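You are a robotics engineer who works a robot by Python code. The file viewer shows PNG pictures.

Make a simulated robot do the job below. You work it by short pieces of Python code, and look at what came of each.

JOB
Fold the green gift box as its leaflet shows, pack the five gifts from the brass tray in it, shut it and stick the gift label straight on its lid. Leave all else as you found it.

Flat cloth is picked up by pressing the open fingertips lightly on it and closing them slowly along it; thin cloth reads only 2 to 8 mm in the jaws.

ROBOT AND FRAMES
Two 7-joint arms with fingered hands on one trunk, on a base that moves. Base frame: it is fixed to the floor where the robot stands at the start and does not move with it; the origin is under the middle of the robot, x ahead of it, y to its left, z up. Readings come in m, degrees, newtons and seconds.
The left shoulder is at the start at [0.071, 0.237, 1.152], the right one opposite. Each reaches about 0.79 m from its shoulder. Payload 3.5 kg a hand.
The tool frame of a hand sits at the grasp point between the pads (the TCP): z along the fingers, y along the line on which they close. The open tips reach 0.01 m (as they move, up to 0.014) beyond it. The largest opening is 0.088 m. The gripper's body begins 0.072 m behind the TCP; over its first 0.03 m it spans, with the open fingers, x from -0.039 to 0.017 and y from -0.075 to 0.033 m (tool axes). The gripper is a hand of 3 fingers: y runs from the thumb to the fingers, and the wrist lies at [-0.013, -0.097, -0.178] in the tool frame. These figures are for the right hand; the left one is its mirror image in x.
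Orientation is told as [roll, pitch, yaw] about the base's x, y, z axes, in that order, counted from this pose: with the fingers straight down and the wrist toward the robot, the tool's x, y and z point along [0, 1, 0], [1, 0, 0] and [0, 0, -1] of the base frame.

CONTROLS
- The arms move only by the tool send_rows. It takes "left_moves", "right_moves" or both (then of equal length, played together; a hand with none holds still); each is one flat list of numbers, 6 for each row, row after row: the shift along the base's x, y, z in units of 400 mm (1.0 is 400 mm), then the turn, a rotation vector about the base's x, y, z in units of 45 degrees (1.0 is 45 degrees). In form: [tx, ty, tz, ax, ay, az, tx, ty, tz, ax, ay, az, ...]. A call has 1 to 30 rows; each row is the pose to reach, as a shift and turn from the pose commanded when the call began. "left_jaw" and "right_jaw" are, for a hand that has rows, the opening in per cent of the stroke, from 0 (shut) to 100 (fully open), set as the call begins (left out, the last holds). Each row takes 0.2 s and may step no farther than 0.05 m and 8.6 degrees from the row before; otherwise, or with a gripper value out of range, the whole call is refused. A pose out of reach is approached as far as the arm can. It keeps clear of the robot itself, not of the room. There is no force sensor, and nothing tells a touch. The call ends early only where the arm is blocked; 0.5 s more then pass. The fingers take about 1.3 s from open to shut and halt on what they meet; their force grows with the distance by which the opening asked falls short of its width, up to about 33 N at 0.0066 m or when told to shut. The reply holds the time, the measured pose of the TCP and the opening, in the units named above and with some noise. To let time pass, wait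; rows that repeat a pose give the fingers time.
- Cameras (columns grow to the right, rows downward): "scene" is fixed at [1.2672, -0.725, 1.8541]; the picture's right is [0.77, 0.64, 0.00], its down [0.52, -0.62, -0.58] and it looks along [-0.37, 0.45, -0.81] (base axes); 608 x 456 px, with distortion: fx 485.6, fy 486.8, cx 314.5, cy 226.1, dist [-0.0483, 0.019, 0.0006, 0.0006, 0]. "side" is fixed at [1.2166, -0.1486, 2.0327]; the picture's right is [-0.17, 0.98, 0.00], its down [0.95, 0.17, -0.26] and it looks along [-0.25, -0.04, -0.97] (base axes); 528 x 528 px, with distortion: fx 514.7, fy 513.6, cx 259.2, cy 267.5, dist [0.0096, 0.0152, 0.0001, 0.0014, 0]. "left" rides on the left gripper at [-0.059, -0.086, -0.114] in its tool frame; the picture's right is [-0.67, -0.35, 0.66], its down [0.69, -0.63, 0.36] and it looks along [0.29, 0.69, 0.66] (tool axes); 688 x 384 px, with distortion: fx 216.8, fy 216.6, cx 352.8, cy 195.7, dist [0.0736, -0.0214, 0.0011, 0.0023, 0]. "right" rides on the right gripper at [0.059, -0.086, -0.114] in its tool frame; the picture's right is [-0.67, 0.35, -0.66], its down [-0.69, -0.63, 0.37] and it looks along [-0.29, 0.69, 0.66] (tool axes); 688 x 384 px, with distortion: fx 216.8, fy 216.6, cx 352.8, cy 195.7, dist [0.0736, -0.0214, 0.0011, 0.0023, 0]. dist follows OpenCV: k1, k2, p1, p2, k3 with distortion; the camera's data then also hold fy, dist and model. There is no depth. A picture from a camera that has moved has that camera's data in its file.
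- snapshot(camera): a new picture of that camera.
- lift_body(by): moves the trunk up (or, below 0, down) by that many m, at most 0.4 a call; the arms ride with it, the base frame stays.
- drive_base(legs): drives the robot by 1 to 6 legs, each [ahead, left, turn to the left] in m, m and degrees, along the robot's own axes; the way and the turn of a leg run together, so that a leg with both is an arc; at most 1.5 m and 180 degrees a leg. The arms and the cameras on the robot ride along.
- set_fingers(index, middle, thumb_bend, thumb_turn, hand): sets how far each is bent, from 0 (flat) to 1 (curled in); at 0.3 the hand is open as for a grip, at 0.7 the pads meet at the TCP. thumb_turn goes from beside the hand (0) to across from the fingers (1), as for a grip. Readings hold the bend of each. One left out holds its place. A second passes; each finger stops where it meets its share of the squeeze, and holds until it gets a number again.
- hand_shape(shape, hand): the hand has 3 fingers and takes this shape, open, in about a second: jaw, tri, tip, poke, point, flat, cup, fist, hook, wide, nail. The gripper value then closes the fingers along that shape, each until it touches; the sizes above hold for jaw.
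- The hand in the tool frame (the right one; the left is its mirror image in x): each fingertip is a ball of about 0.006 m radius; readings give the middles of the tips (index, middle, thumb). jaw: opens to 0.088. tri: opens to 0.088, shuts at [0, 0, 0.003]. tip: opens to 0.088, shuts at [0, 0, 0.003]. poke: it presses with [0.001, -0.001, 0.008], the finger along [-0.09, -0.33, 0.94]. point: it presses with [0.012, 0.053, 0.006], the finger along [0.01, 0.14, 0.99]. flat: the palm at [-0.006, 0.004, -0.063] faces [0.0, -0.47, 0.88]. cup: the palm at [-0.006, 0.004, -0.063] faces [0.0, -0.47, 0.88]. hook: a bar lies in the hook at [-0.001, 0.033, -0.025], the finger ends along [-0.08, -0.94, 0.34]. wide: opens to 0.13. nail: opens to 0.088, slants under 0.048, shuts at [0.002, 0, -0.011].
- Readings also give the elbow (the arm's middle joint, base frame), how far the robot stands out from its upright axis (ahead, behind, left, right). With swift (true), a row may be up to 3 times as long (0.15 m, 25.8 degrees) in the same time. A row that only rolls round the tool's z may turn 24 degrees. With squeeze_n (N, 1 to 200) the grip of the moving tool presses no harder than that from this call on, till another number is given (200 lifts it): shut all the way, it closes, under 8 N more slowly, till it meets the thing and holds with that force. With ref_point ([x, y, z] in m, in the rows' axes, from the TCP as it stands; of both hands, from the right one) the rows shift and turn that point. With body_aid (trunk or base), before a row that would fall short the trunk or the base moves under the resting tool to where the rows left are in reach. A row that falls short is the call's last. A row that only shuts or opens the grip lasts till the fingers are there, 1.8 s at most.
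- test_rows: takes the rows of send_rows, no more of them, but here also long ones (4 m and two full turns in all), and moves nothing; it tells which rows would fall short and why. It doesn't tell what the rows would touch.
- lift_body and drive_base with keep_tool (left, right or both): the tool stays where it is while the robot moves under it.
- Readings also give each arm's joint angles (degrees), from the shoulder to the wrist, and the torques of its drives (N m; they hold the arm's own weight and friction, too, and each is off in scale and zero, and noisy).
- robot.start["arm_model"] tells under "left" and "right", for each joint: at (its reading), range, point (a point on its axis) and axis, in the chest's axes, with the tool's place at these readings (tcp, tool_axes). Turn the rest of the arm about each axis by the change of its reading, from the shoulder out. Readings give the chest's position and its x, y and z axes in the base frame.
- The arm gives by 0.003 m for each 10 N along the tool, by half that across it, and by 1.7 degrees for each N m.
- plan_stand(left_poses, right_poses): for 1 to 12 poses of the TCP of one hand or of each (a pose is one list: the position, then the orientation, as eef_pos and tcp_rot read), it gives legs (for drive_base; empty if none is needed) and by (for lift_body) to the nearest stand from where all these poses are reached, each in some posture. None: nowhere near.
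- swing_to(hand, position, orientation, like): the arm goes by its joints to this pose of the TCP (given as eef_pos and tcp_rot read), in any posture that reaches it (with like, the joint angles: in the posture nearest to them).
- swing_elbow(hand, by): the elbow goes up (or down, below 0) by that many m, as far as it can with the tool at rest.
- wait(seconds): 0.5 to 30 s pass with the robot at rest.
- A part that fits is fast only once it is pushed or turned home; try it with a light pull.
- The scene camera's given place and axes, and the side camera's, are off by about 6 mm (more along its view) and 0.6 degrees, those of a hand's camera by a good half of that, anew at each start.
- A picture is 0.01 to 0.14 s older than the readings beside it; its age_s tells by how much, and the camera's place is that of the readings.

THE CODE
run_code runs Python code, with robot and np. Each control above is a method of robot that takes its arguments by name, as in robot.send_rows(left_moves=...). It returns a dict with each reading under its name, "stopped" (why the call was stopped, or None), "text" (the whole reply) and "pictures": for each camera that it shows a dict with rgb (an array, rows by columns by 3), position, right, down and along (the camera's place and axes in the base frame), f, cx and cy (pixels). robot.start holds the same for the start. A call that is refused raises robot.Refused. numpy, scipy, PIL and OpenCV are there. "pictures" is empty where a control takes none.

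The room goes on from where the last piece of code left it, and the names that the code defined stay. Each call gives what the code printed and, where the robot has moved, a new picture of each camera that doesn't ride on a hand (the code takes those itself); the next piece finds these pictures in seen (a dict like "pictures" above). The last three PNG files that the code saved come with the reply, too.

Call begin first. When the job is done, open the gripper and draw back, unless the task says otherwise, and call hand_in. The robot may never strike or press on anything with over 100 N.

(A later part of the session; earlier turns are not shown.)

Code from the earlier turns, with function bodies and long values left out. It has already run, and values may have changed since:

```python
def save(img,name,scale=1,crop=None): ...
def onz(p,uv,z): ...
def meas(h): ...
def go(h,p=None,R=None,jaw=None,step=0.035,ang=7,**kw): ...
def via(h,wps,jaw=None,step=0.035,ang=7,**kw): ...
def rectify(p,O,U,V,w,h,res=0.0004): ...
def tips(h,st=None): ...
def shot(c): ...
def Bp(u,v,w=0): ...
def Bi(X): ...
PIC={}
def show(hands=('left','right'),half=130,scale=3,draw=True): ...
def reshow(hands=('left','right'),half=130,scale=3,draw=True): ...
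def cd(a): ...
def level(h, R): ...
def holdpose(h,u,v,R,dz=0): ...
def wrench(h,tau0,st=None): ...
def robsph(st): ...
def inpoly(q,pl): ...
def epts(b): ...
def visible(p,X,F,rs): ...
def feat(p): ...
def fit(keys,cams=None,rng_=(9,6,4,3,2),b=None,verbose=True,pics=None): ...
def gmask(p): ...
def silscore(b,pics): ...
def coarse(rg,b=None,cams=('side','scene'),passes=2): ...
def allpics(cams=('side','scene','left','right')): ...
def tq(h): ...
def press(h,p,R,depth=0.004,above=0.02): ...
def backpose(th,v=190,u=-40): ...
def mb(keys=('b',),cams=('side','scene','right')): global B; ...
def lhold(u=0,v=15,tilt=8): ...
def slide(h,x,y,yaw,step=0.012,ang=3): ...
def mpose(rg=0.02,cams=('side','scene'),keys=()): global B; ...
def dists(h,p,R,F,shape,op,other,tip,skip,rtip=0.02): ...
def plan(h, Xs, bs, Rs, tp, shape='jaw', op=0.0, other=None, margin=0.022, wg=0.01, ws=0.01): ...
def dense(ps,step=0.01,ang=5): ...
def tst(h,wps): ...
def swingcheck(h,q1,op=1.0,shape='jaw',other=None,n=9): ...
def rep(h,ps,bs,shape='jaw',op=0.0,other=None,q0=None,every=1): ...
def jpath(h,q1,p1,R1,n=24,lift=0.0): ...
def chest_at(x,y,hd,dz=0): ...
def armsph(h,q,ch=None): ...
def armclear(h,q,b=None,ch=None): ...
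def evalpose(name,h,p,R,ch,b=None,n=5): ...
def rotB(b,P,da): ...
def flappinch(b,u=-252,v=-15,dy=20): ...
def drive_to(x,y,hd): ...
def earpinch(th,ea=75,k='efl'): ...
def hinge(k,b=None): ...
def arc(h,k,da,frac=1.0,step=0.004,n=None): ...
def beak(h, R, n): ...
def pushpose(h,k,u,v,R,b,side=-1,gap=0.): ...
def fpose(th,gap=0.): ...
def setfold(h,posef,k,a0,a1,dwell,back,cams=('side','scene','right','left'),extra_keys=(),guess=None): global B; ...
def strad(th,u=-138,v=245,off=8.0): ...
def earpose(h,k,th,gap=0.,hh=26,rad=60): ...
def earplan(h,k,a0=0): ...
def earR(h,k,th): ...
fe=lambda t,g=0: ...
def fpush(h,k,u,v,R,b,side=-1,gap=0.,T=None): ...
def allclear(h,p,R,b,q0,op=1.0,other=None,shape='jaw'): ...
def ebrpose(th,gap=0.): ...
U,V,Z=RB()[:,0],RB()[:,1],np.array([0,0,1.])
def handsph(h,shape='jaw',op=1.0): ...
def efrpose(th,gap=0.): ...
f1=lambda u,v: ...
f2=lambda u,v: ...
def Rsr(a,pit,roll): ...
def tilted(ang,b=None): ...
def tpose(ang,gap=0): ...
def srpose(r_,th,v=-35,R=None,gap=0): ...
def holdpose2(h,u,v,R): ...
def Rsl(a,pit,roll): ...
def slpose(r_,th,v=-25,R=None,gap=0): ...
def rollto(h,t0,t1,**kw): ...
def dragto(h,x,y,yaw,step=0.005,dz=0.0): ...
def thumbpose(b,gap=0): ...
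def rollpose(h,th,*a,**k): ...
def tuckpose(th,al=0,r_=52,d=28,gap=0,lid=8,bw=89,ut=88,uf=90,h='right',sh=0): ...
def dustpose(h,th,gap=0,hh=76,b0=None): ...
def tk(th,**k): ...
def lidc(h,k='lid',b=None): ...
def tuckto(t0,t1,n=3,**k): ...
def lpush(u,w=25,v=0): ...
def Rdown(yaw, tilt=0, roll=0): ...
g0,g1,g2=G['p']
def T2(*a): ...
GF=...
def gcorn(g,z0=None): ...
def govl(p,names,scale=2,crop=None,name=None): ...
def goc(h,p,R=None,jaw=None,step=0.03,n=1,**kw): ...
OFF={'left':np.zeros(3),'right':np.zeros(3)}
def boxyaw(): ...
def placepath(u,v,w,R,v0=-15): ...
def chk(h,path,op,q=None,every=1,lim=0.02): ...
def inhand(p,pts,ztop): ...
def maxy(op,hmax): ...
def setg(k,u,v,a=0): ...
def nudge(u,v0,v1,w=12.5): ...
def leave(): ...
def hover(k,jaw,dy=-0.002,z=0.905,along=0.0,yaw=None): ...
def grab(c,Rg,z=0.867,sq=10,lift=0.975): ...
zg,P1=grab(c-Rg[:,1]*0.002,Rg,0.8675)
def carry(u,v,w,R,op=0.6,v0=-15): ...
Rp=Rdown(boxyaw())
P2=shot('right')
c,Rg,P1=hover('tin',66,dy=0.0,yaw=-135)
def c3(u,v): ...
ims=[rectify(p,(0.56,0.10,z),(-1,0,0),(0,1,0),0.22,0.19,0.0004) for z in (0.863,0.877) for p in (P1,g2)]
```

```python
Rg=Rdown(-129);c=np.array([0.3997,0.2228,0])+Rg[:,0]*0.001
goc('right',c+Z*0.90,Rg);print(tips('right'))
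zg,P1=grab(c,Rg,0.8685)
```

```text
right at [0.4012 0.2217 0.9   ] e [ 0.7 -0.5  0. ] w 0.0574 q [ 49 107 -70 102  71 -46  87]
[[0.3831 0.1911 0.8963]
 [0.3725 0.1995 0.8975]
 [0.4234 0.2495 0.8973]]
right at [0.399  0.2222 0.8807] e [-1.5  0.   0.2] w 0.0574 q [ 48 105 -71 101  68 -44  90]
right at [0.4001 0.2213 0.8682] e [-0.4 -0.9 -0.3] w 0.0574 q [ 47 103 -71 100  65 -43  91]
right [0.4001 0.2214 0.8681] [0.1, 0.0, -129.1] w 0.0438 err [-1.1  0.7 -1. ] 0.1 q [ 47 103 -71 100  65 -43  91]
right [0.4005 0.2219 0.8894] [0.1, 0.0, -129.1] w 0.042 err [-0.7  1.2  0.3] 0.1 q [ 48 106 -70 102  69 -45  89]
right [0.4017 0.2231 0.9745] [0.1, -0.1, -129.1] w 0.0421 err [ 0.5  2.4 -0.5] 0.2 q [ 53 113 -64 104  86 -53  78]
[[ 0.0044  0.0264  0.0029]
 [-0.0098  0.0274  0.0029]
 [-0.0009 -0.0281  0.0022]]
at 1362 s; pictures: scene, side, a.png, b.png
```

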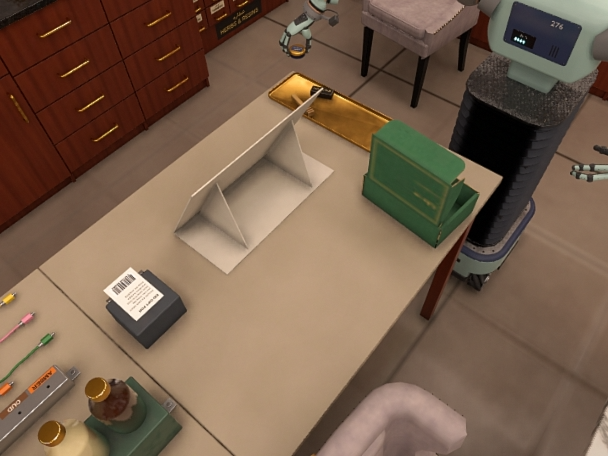

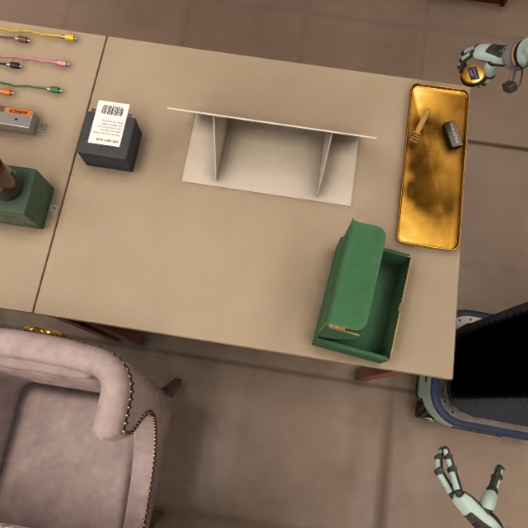

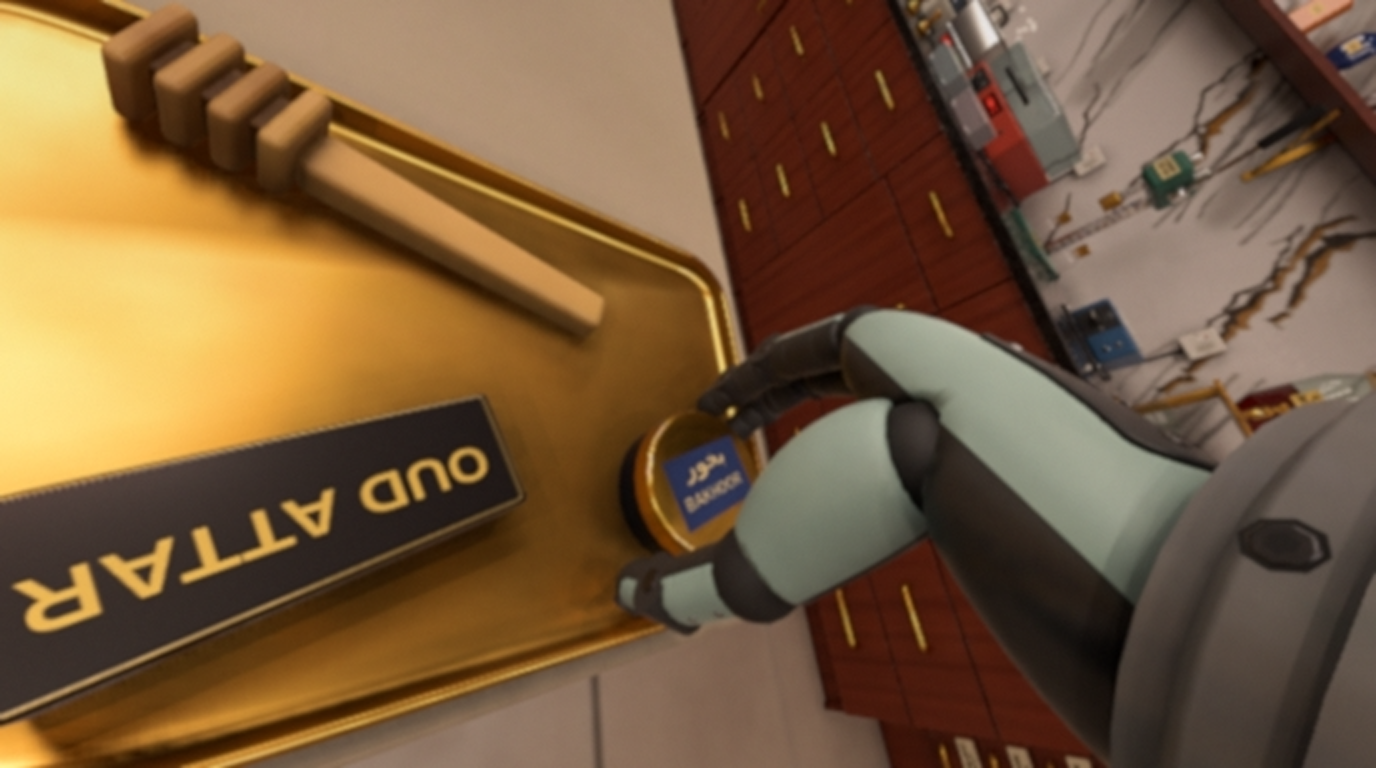

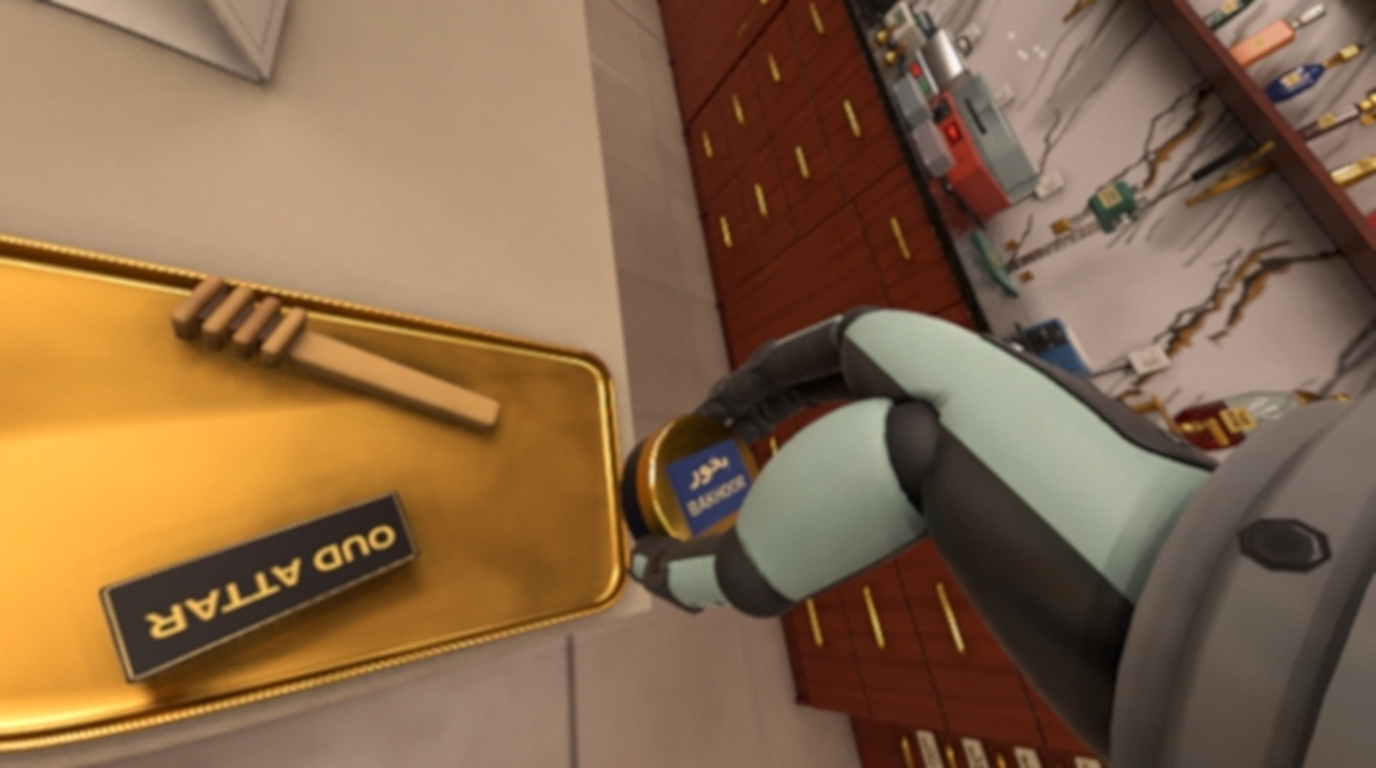

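```python
Ptin=P1
carry(63,-27,zg*1000-853,Rp,v0=-27)
goc('right',Bp(63,-27,zg*1000-853-0.5),Rp,step=0.003,n=0)
go('right',None,None,jaw=62)
go('right',Bp(63,-27,60)+OFF['right'],Rp,step=0.012)
go('right',Bp(50,-27,100),Rp,step=0.02)
show(hands=('right',))
B=fit(['pose','lid'],cams=('side','scene','right'),rng_=(7,5,4,3,2));Rp=Rdown(boxyaw());reshow(('right',),draw=False)
```

```text
[ 535 -114  122] {} {} [ 52 111 -61 108  84 -57  83] 
[ 460 -108  122] {} {} [ 51 106 -53 116  82 -67  91] 
[ 386 -103  122] {} {} [ 53  97 -48 121  82 -80  98] 
[311 -98 122] {} {} [ 57  84 -47 124  83 -94 105] 
[237 -93 122] {} {} [  64   72  -51  123   84 -104  110] 
[162 -88 122] {} {} [  72   60  -56  119   84 -108  113] 
[ 94 -73 117] {} {} [  77   48  -60  110   83 -110  114] 
[ 63 -27 108] {} {} [  79   40  -60   95   77 -105  106] 
[ 63 -27  60] {'f': 16} {} [  73   37  -60   94   70 -101  104] 
[ 63 -27  22] {'base': 12, 'f': 13, 'table': 15} {} [ 67  35 -58  91  63 -98 101] 
right at [0.8992 0.0812 0.8748] e [0.1 0.3 0.2] w 0.0418 q [ 77  39 -72  93  67 -90 108]
right at [0.8992 0.0796 0.8672] e [ 0.1 -1.3  0.1] w 0.0418 q [ 76  39 -73  92  66 -89 107]
right [0.899  0.0795 0.8675] [0.2, -0.1, -95.8] w 0.0534 err [-0.8  0.1 -0.2] 0.2 q [ 76  39 -73  92  66 -89 108]
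right [0.8988 0.0805 0.9124] [0.2, -0.2, -95.8] w 0.0537 err [-1.   1.1 -0.7] 0.3 q [ 80  41 -70  95  72 -94 108]
right [0.9114 0.0806 0.9525] [0.2, -0.1, -95.8] w 0.0537 err [-0.6  1.  -0. ] 0.2 q [ 86  41 -70  95  79 -98 110]
fit x 0.9594(±0.2), y 0.0481(±0.1), yaw -185.7(±0.1), lid 5.9(±0.2)
at 1375 s; pictures: scene, side, fix.png, right.png
```

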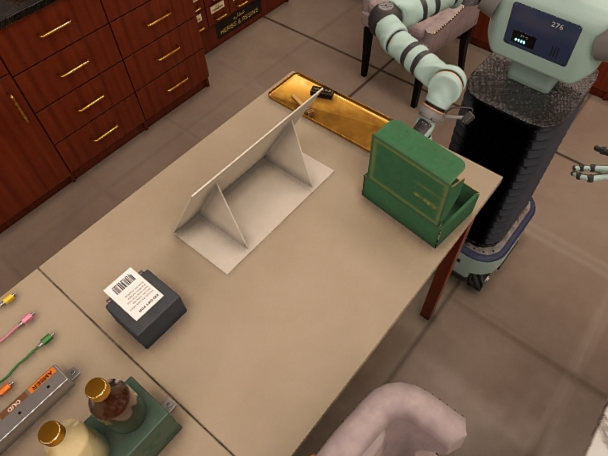

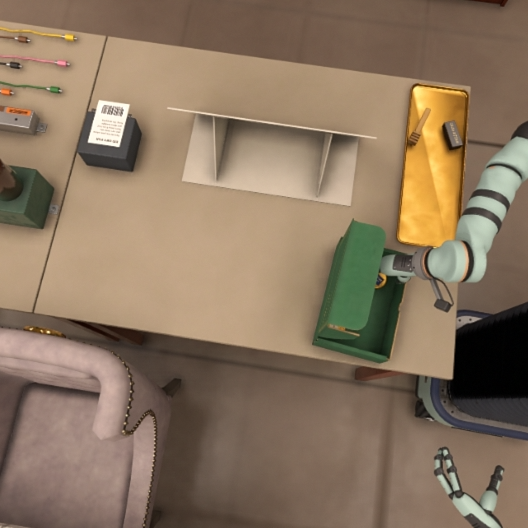

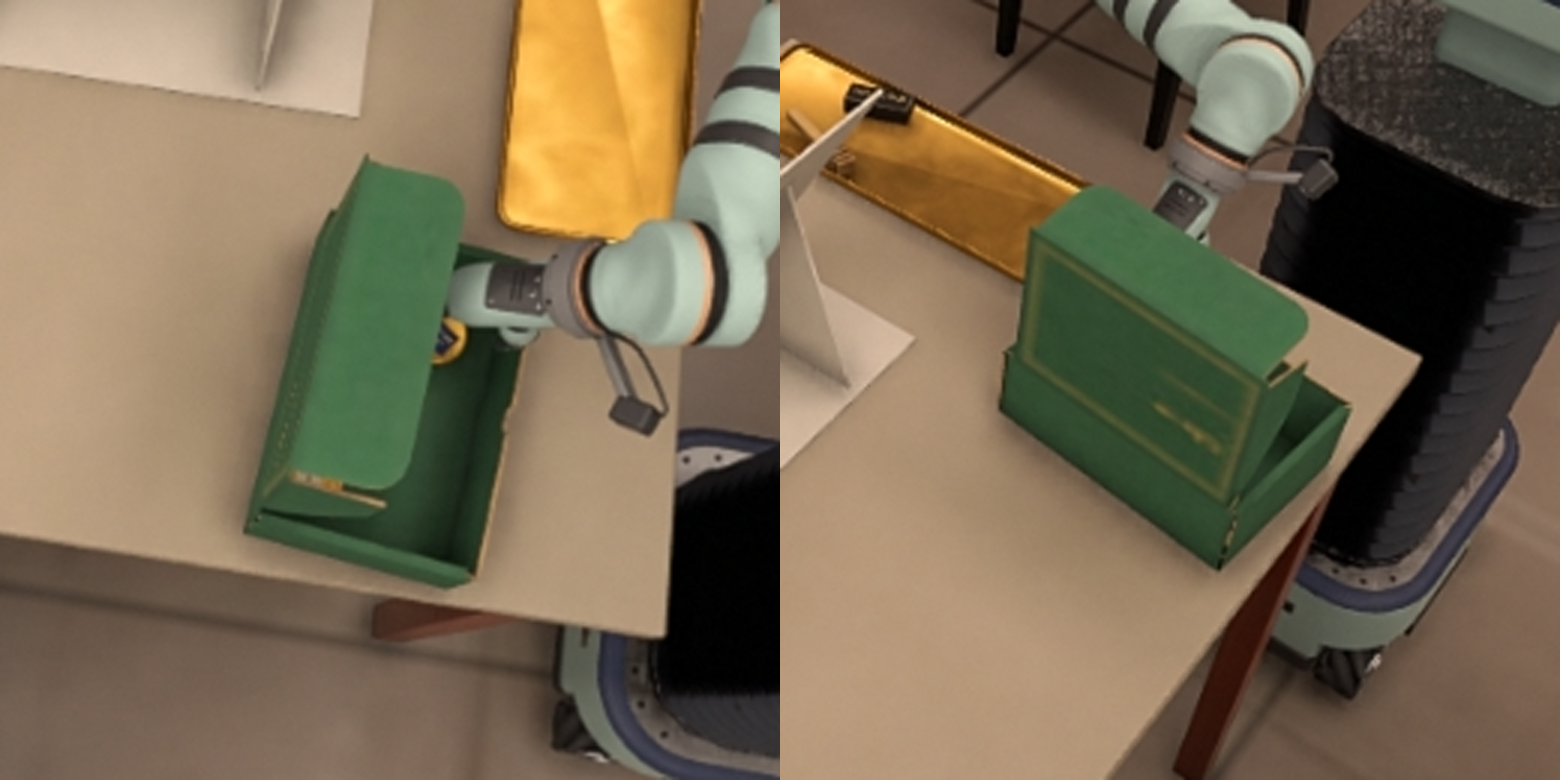

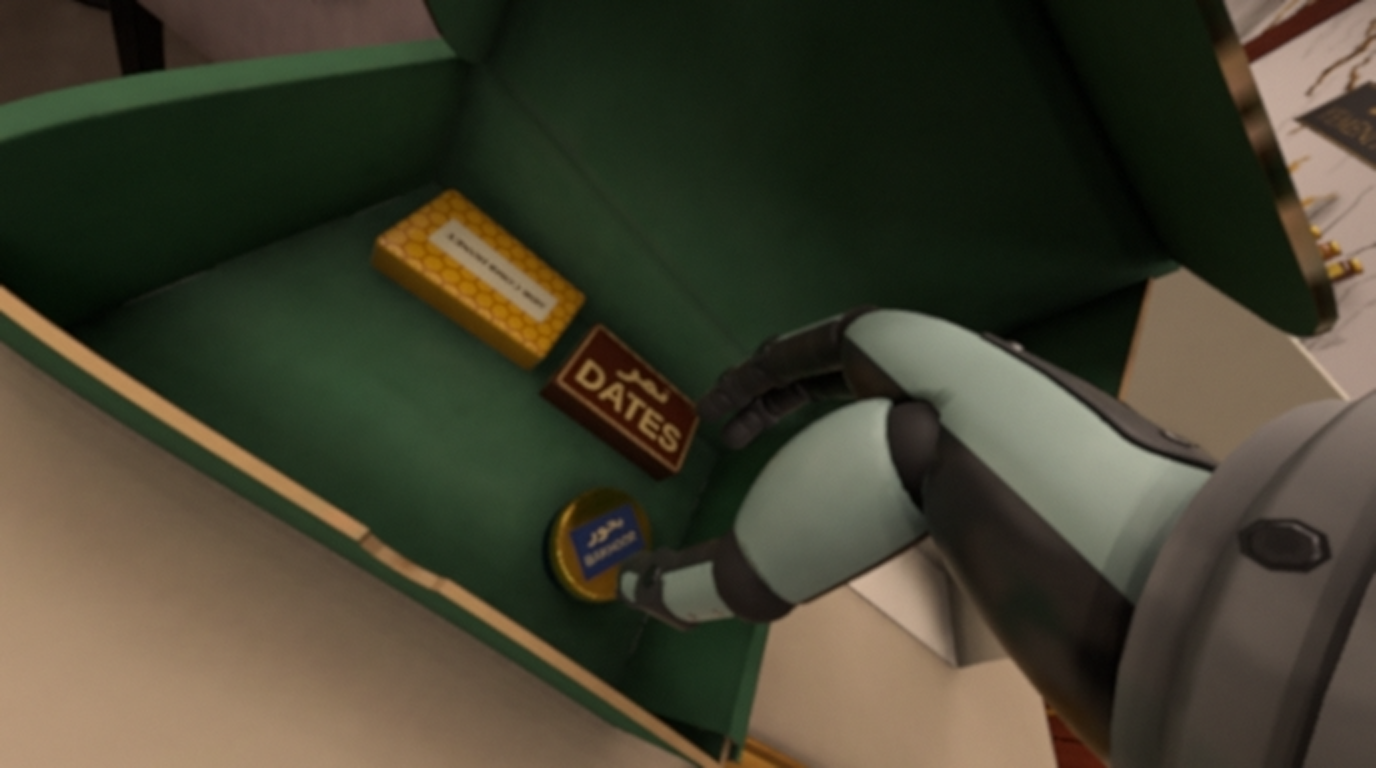

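```python
o4=[T2((Ptin,a),(g2,b)) for a,b in zip([(100,589),(396,490),(418,554),(130,682)],[(326,223),(482,300),(462,341),(294,261)])];print(o4)
P4=np.array([o[0] for o in o4]);print(P4.mean(0))
e=(P4[0]+P4[3]-P4[1]-P4[2])/2;print(np.linalg.norm(e),np.degrees(np.arctan2(e[1],e[0])),np.linalg.norm(P4[3]+P4[2]-P4[0]-P4[1])/2)
GF['oud'].update(c=list(P4.mean(0)[:2]),a=np.degrees(np.arctan2(e[1],e[0])),W=0.025,L=0.068)
leave()
c,Rg,P1=hover('oud',42,dy=0.0)
```

```text
[(array([0.5315, 0.2269, 0.8768]), np.float64(0.1)), (array([0.4681, 0.2015, 0.8774]), np.float64(0.2)), (array([0.458 , 0.2256, 0.8722]), np.float64(0.1)), (array([0.5216, 0.2511, 0.8774]), np.float64(0.0))]
[0.4948 0.2263 0.876 ]
0.06844883125371826 21.8402909811387 0.0262395217182021
[ 92 -84 119] {} {} [  84   53  -68  114   84 -102  115] 
[ 222 -100  117] {} {} [ 66  77 -55 124  81 -83  86] 
[ 351 -115  115] {} {} [ 44 101 -43 120  91 -50  44] 
[ 480 -131  112] {} {} [ 36 114 -50 103 141 -37 -25] 
right at [0.4929 0.2268 0.9056] e [-1.9  0.5  0.6] w 0.0371 q [ 46 108 -67 102 135 -28 -28]
[[0.5062 0.2066 0.903 ]
 [0.4924 0.2011 0.9027]
 [0.4834 0.2499 0.9034]]
at 1381 s; pictures: scene, side, a.png
```

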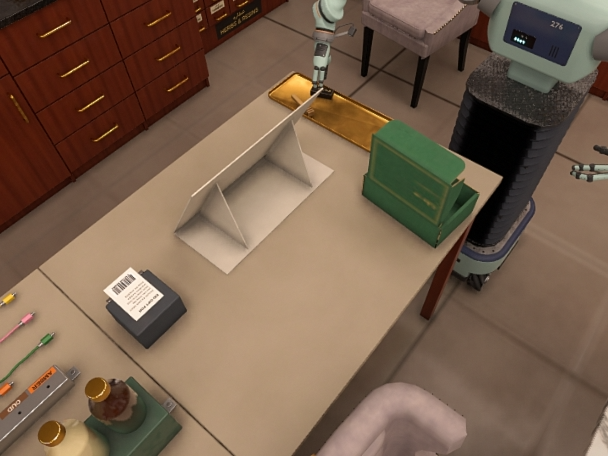

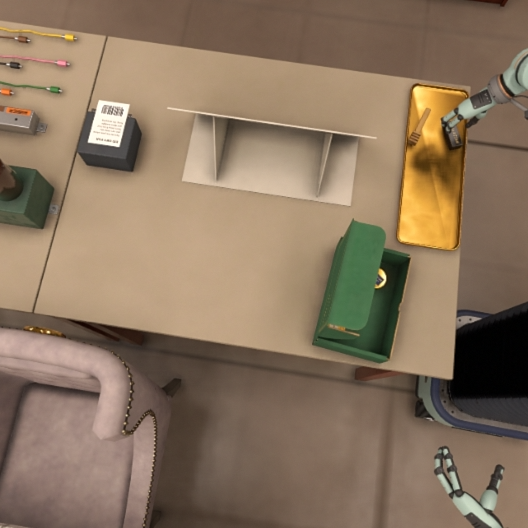

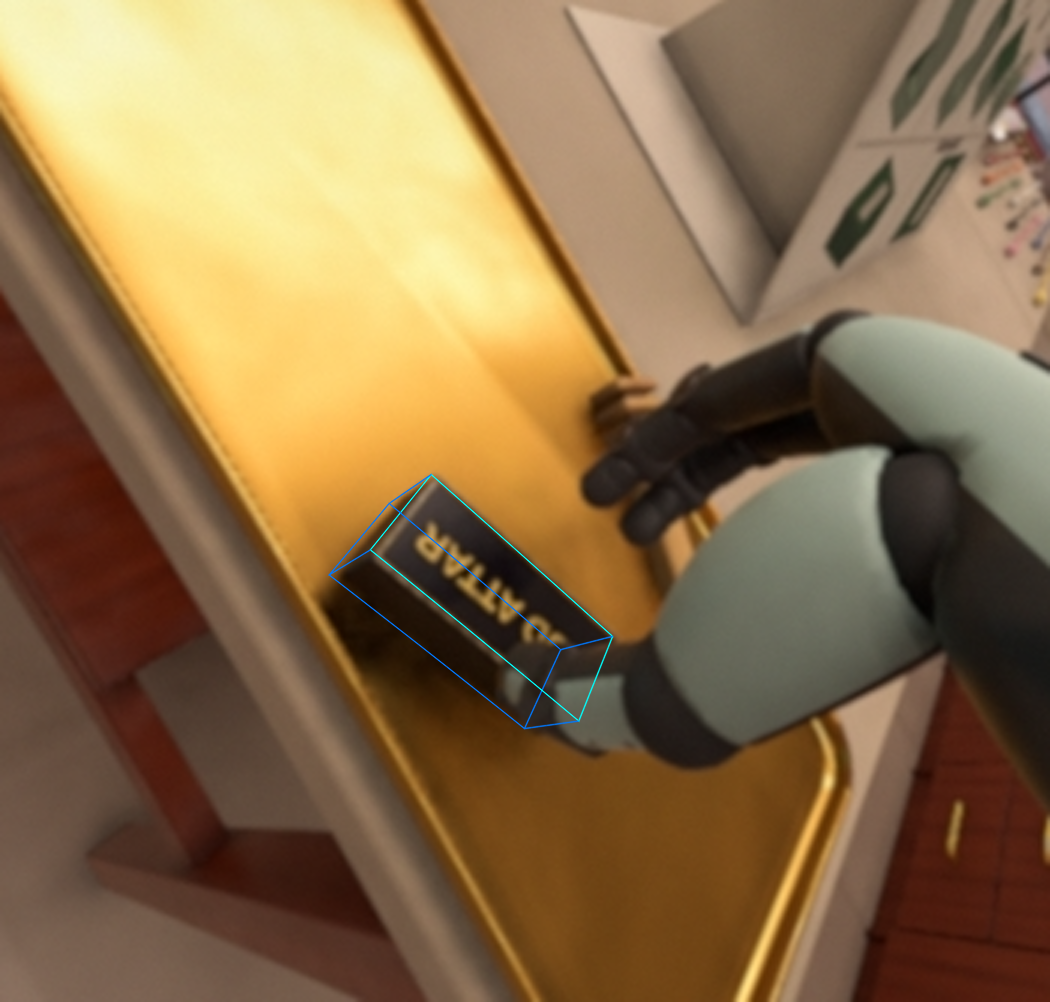

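```python
zg,P1=grab(c+np.array([0.0005,-0.0005,0]),Rg,0.868)
print(inhand(P1,[(620,400)],meas('right')[0][2]+0.008))
```

```text
right at [0.4949 0.2263 0.8797] e [-0.4  0.5 -0.3] w 0.0371 q [ 44 106 -68 101 134 -25 -30]
right at [0.4958 0.2264 0.8683] e [0.5 0.6 0.3] w 0.0371 q [ 43 104 -68 100 133 -24 -31]
right [0.4959 0.2265 0.8684] [0.0, -0.1, -68.3] w 0.0231 err [ 0.5  2.  -0.2] 0.2 q [ 43 104 -68 100 133 -24 -31]
right [0.4935 0.2259 0.8887] [0.0, -0.1, -68.3] w 0.0226 err [-1.9  1.4  0.1] 0.2 q [ 44 106 -67 102 134 -26 -29]
right [0.4949 0.2251 0.975 ] [0.0, -0.1, -68.3] w 0.0228 err [-0.5  0.6  0. ] 0.2 q [ 49 114 -61 104 139 -39 -22]
[[ 0.0053  0.0154  0.0037]
 [-0.009   0.017   0.0032]
 [-0.0001 -0.0184  0.0029]]
[[37.4 -0.6 -8. ]]
at 1388 s; pictures: scene, side, a.png, b.png
```

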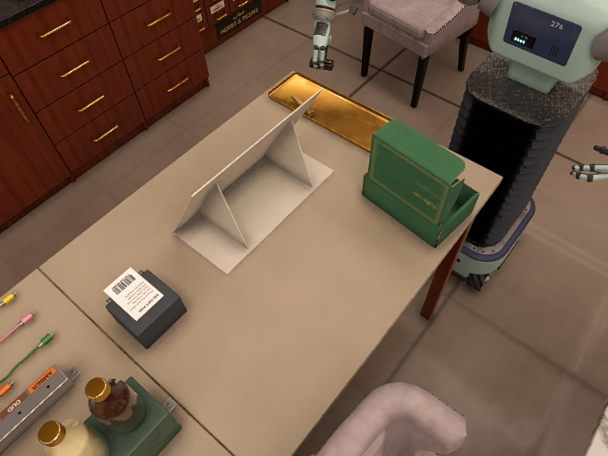

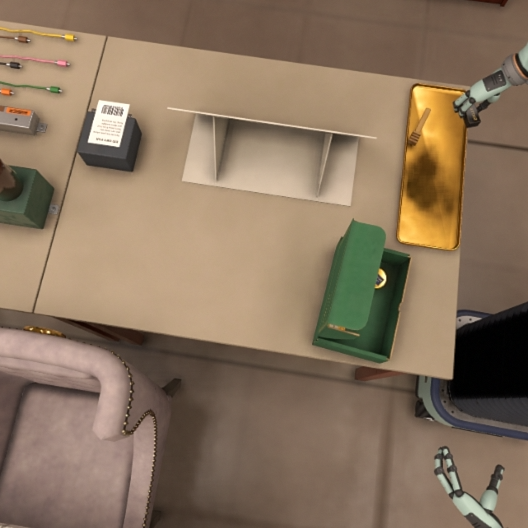

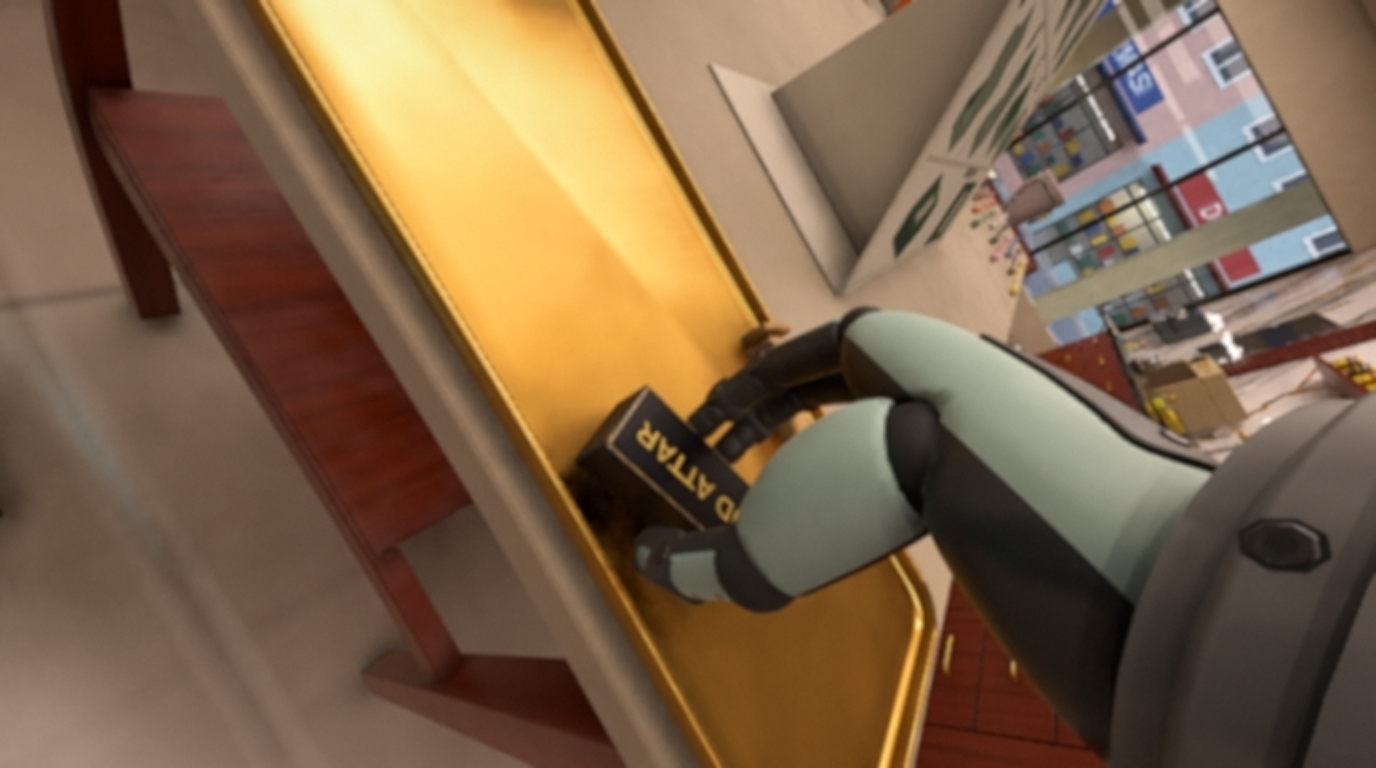

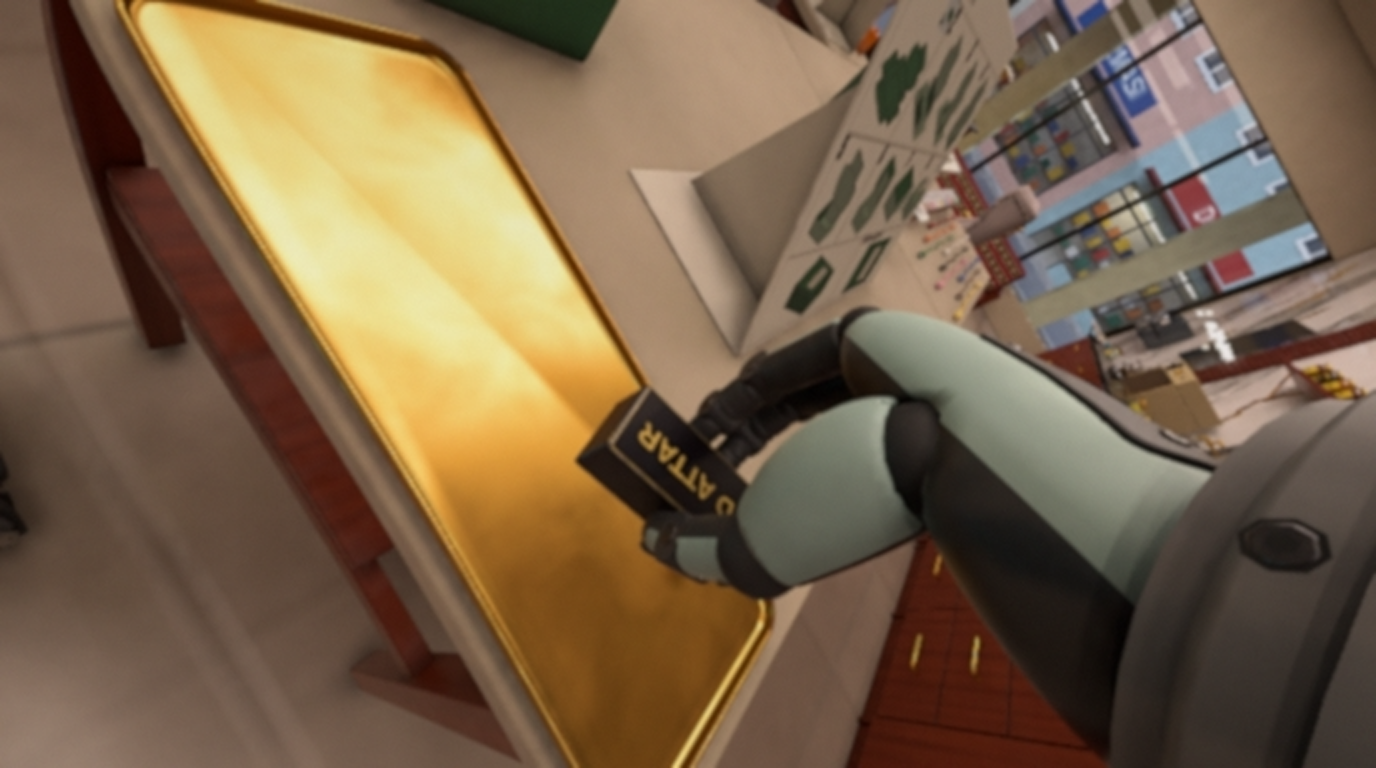

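```python
carry(-5,-18,zg*1000-853,Rp,op=0.35,v0=-18)
goc('right',Bp(-5,-18,zg*1000-853-0.5),Rp,step=0.003,n=0)
go('right',None,None,jaw=37)
go('right',Bp(-5,-18,60)+OFF['right'],Rp,step=0.012)
go('right',Bp(30,-27,100),Rp,step=0.02)
show(hands=('right',))
B=fit(['pose','lid'],cams=('side','scene','right'),rng_=(7,5,4,3,2));Rp=Rdown(boxyaw());save(PIC['right']['rgb'],'b.png',2)
print('dipper',T2((Ptin,(498,402)),(g2,(573,316))),T2((Ptin,(492,426)),(g2,(557,326))),T2((Ptin,(213,279)),(g2,(487,172))),T2((Ptin,(176,314)),(g2,(458,177))))
leave()
GF['dip'].update(c=[0.481,0.150],a=-17.5)
c,Rg,P1=hover('dip',34,dy=0.0,along=0.008)
```

```text
[ 440 -124  122] {} {} [ 47 112 -56 109 122 -38  -1] 
[ 361 -114  122] {} {} [ 48 103 -47 119  94 -49  42] 
[ 282 -105  122] {} {} [ 55  87 -46 124  84 -73  72] 
[204 -95 122] {} {} [ 65  70 -51 123  82 -94  95] 
[125 -85 122] {} {} [  76   55  -59  116   84 -108  114] 
[ 60 -73 117] {} {} [  81   43  -63  106   83 -110  117] 
[ -5 -60 112] {} {} [  85   31  -65   94   81 -110  117] 
[ -5 -18 108] {} {} [  84   28  -62   83   76 -104  106] 
[ -5 -18  60] {} {} [  78   26  -61   81   68 -101  104] 
[ -5 -18  22] {'base': 12, 'table': 16} {} [ 72  23 -59  79  61 -98 101] 
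right at [0.9658 0.065  0.8745] e [-0.4 -0.5 -0.4] w 0.0227 q [ 82  28 -74  81  68 -90 108]
right at [0.9667 0.0654 0.8682] e [ 0.5 -0.1  0.8] w 0.0216 q [ 81  27 -74  80  67 -90 108]
right [0.9668 0.0653 0.8681] [0.0, -0.3, -95.5] w 0.0303 err [0.5 1.1 0.1] 0.4 q [ 81  27 -74  80  67 -90 108]
right [0.966  0.0651 0.9121] [0.0, -0.2, -95.5] w 0.0312 err [-0.3  0.9 -1. ] 0.3 q [ 84  29 -71  83  72 -95 108]
right [0.9307 0.0789 0.9528] [0.1, -0.3, -95.5] w 0.0312 err [-1.6  1.   0.3] 0.4 q [  86   38  -69   93   78 -100  110]
fit x 0.9596(±0.2), y 0.0481(±0.2), yaw -185.9(±0.1), lid 5.8(±0.2)
dipper (array([0.4304, 0.1576, 0.8709]), np.float64(0.1)) (array([0.4322, 0.1695, 0.8671]), np.float64(0.7)) (array([0.5279, 0.1234, 0.8744]), np.float64(0.5)) (array([0.5355, 0.1353, 0.8651]), np.float64(0.8))
[ 95 -78 119] {} {} [  84   51  -67  112   85 -106  118] 
[234 -68 117] {} {} [ 70  73 -58 118  82 -94 103] 
[374 -58 114] {} {} [ 53  89 -46 112  82 -75  81] 
[479 -51 112] {} {} [ 43  96 -41  99  88 -61  61] 
right at [0.4881 0.1478 0.9065] e [-0.5  0.2  1.5] w 0.0281 q [ 51  95 -60  99  77 -49  66]
[[0.4866 0.1263 0.9021]
 [0.4727 0.1304 0.9035]
 [0.4945 0.1691 0.9037]]
at 1407 s; pictures: scene, side, right.png, b.png, a.png
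```

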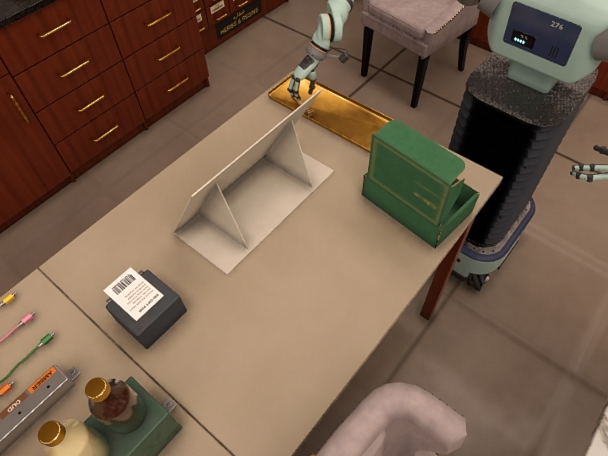

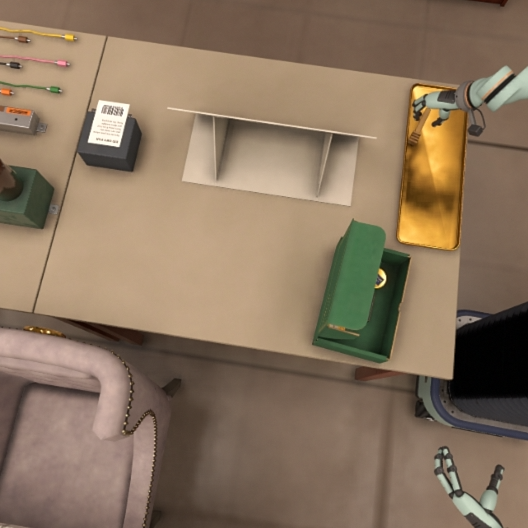

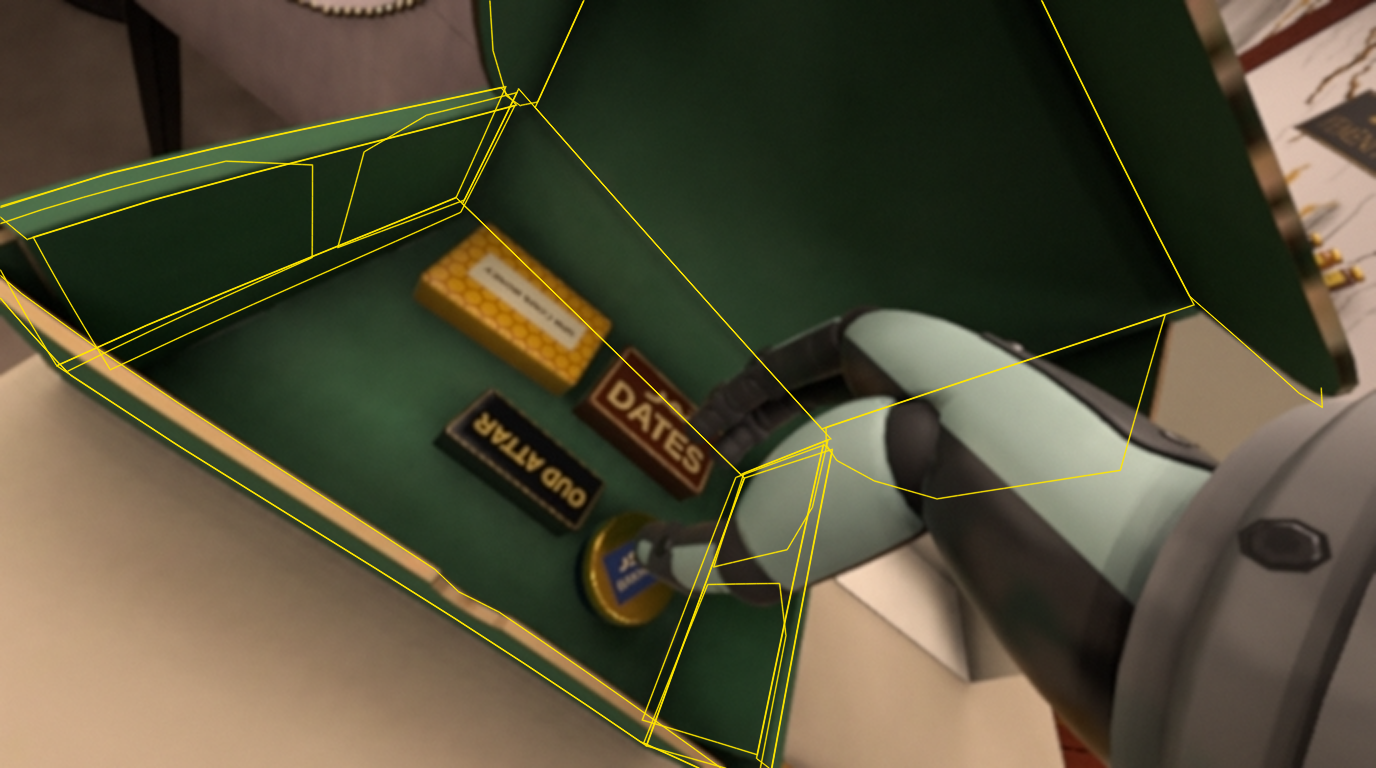

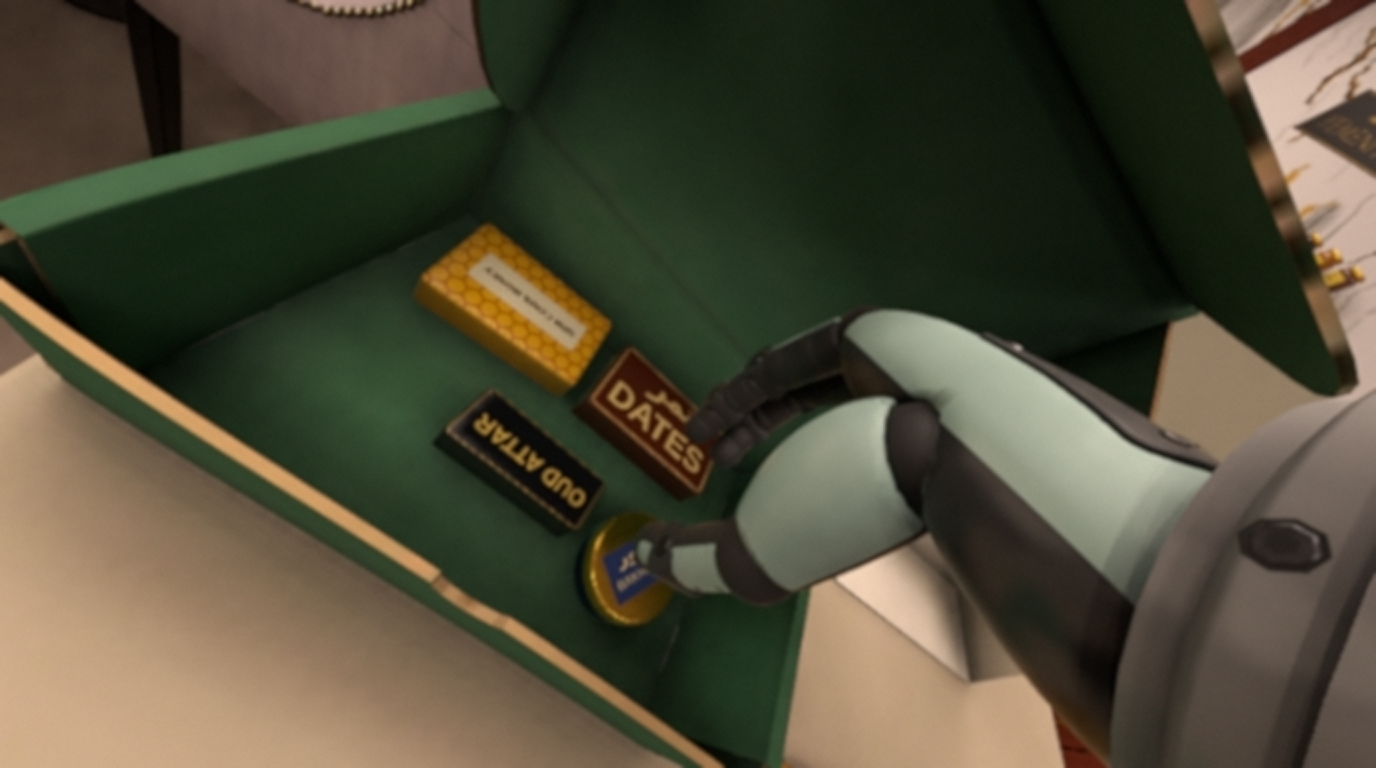

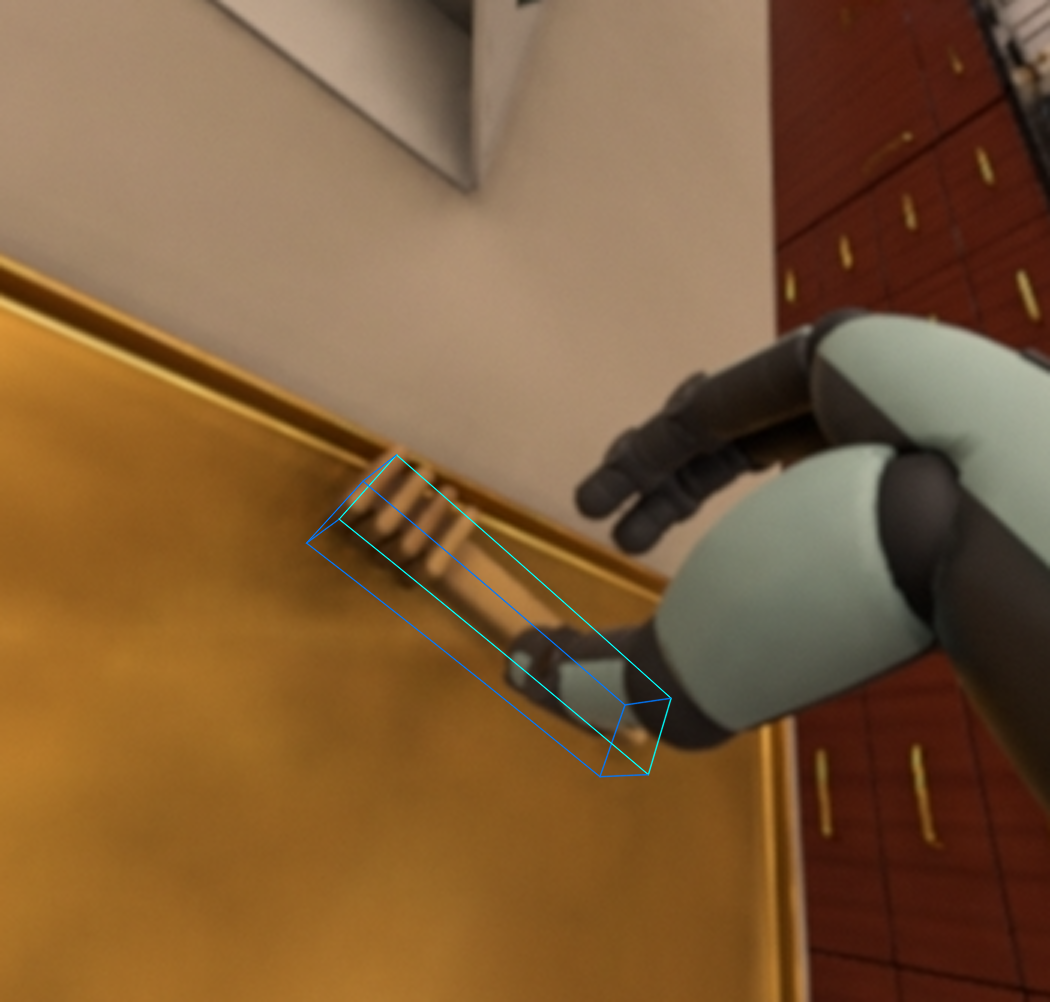

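```python
go('right',None,None,jaw=29)
zg,P1=grab(c+np.array([-0.001,-0.0008,0]),Rg,0.8665,sq=10)
```

```text
right [0.4882 0.1478 0.9063] [0.1, -0.2, -107.5] w 0.024 err [-0.4  0.2  0.4] 0.2 q [ 51  95 -60  99  77 -49  66]
right at [0.4883 0.1469 0.8784] e [ 0.7  0.1 -0.1] w 0.0236 q [ 49  92 -61  97  73 -47  68]
right at [0.4883 0.1461 0.8671] e [ 0.7 -0.7  0.6] w 0.0236 q [ 48  91 -61  97  71 -46  68]
right [0.4869 0.1465 0.8675] [0.1, -0.2, -107.5] w 0.0081 err [-0.6  0.4 -0.2] 0.2 q [ 48  91 -61  96  71 -46  68]
right [0.4874 0.1472 0.8879] [0.1, -0.2, -107.5] w 0.0071 err [-0.1  1.1  0.2] 0.2 q [ 49  93 -60  98  74 -47  67]
right [0.4874 0.1467 0.9762] [0.1, -0.2, -107.5] w 0.0071 err [-0.1  0.6  1.2] 0.2 q [ 56 100 -56 100  89 -57  62]
[[ 0.0046  0.0085  0.0049]
 [-0.0087  0.0108  0.0036]
 [-0.0004 -0.0123  0.0032]]
at 1415 s; pictures: scene, side, a.png, b.png
```

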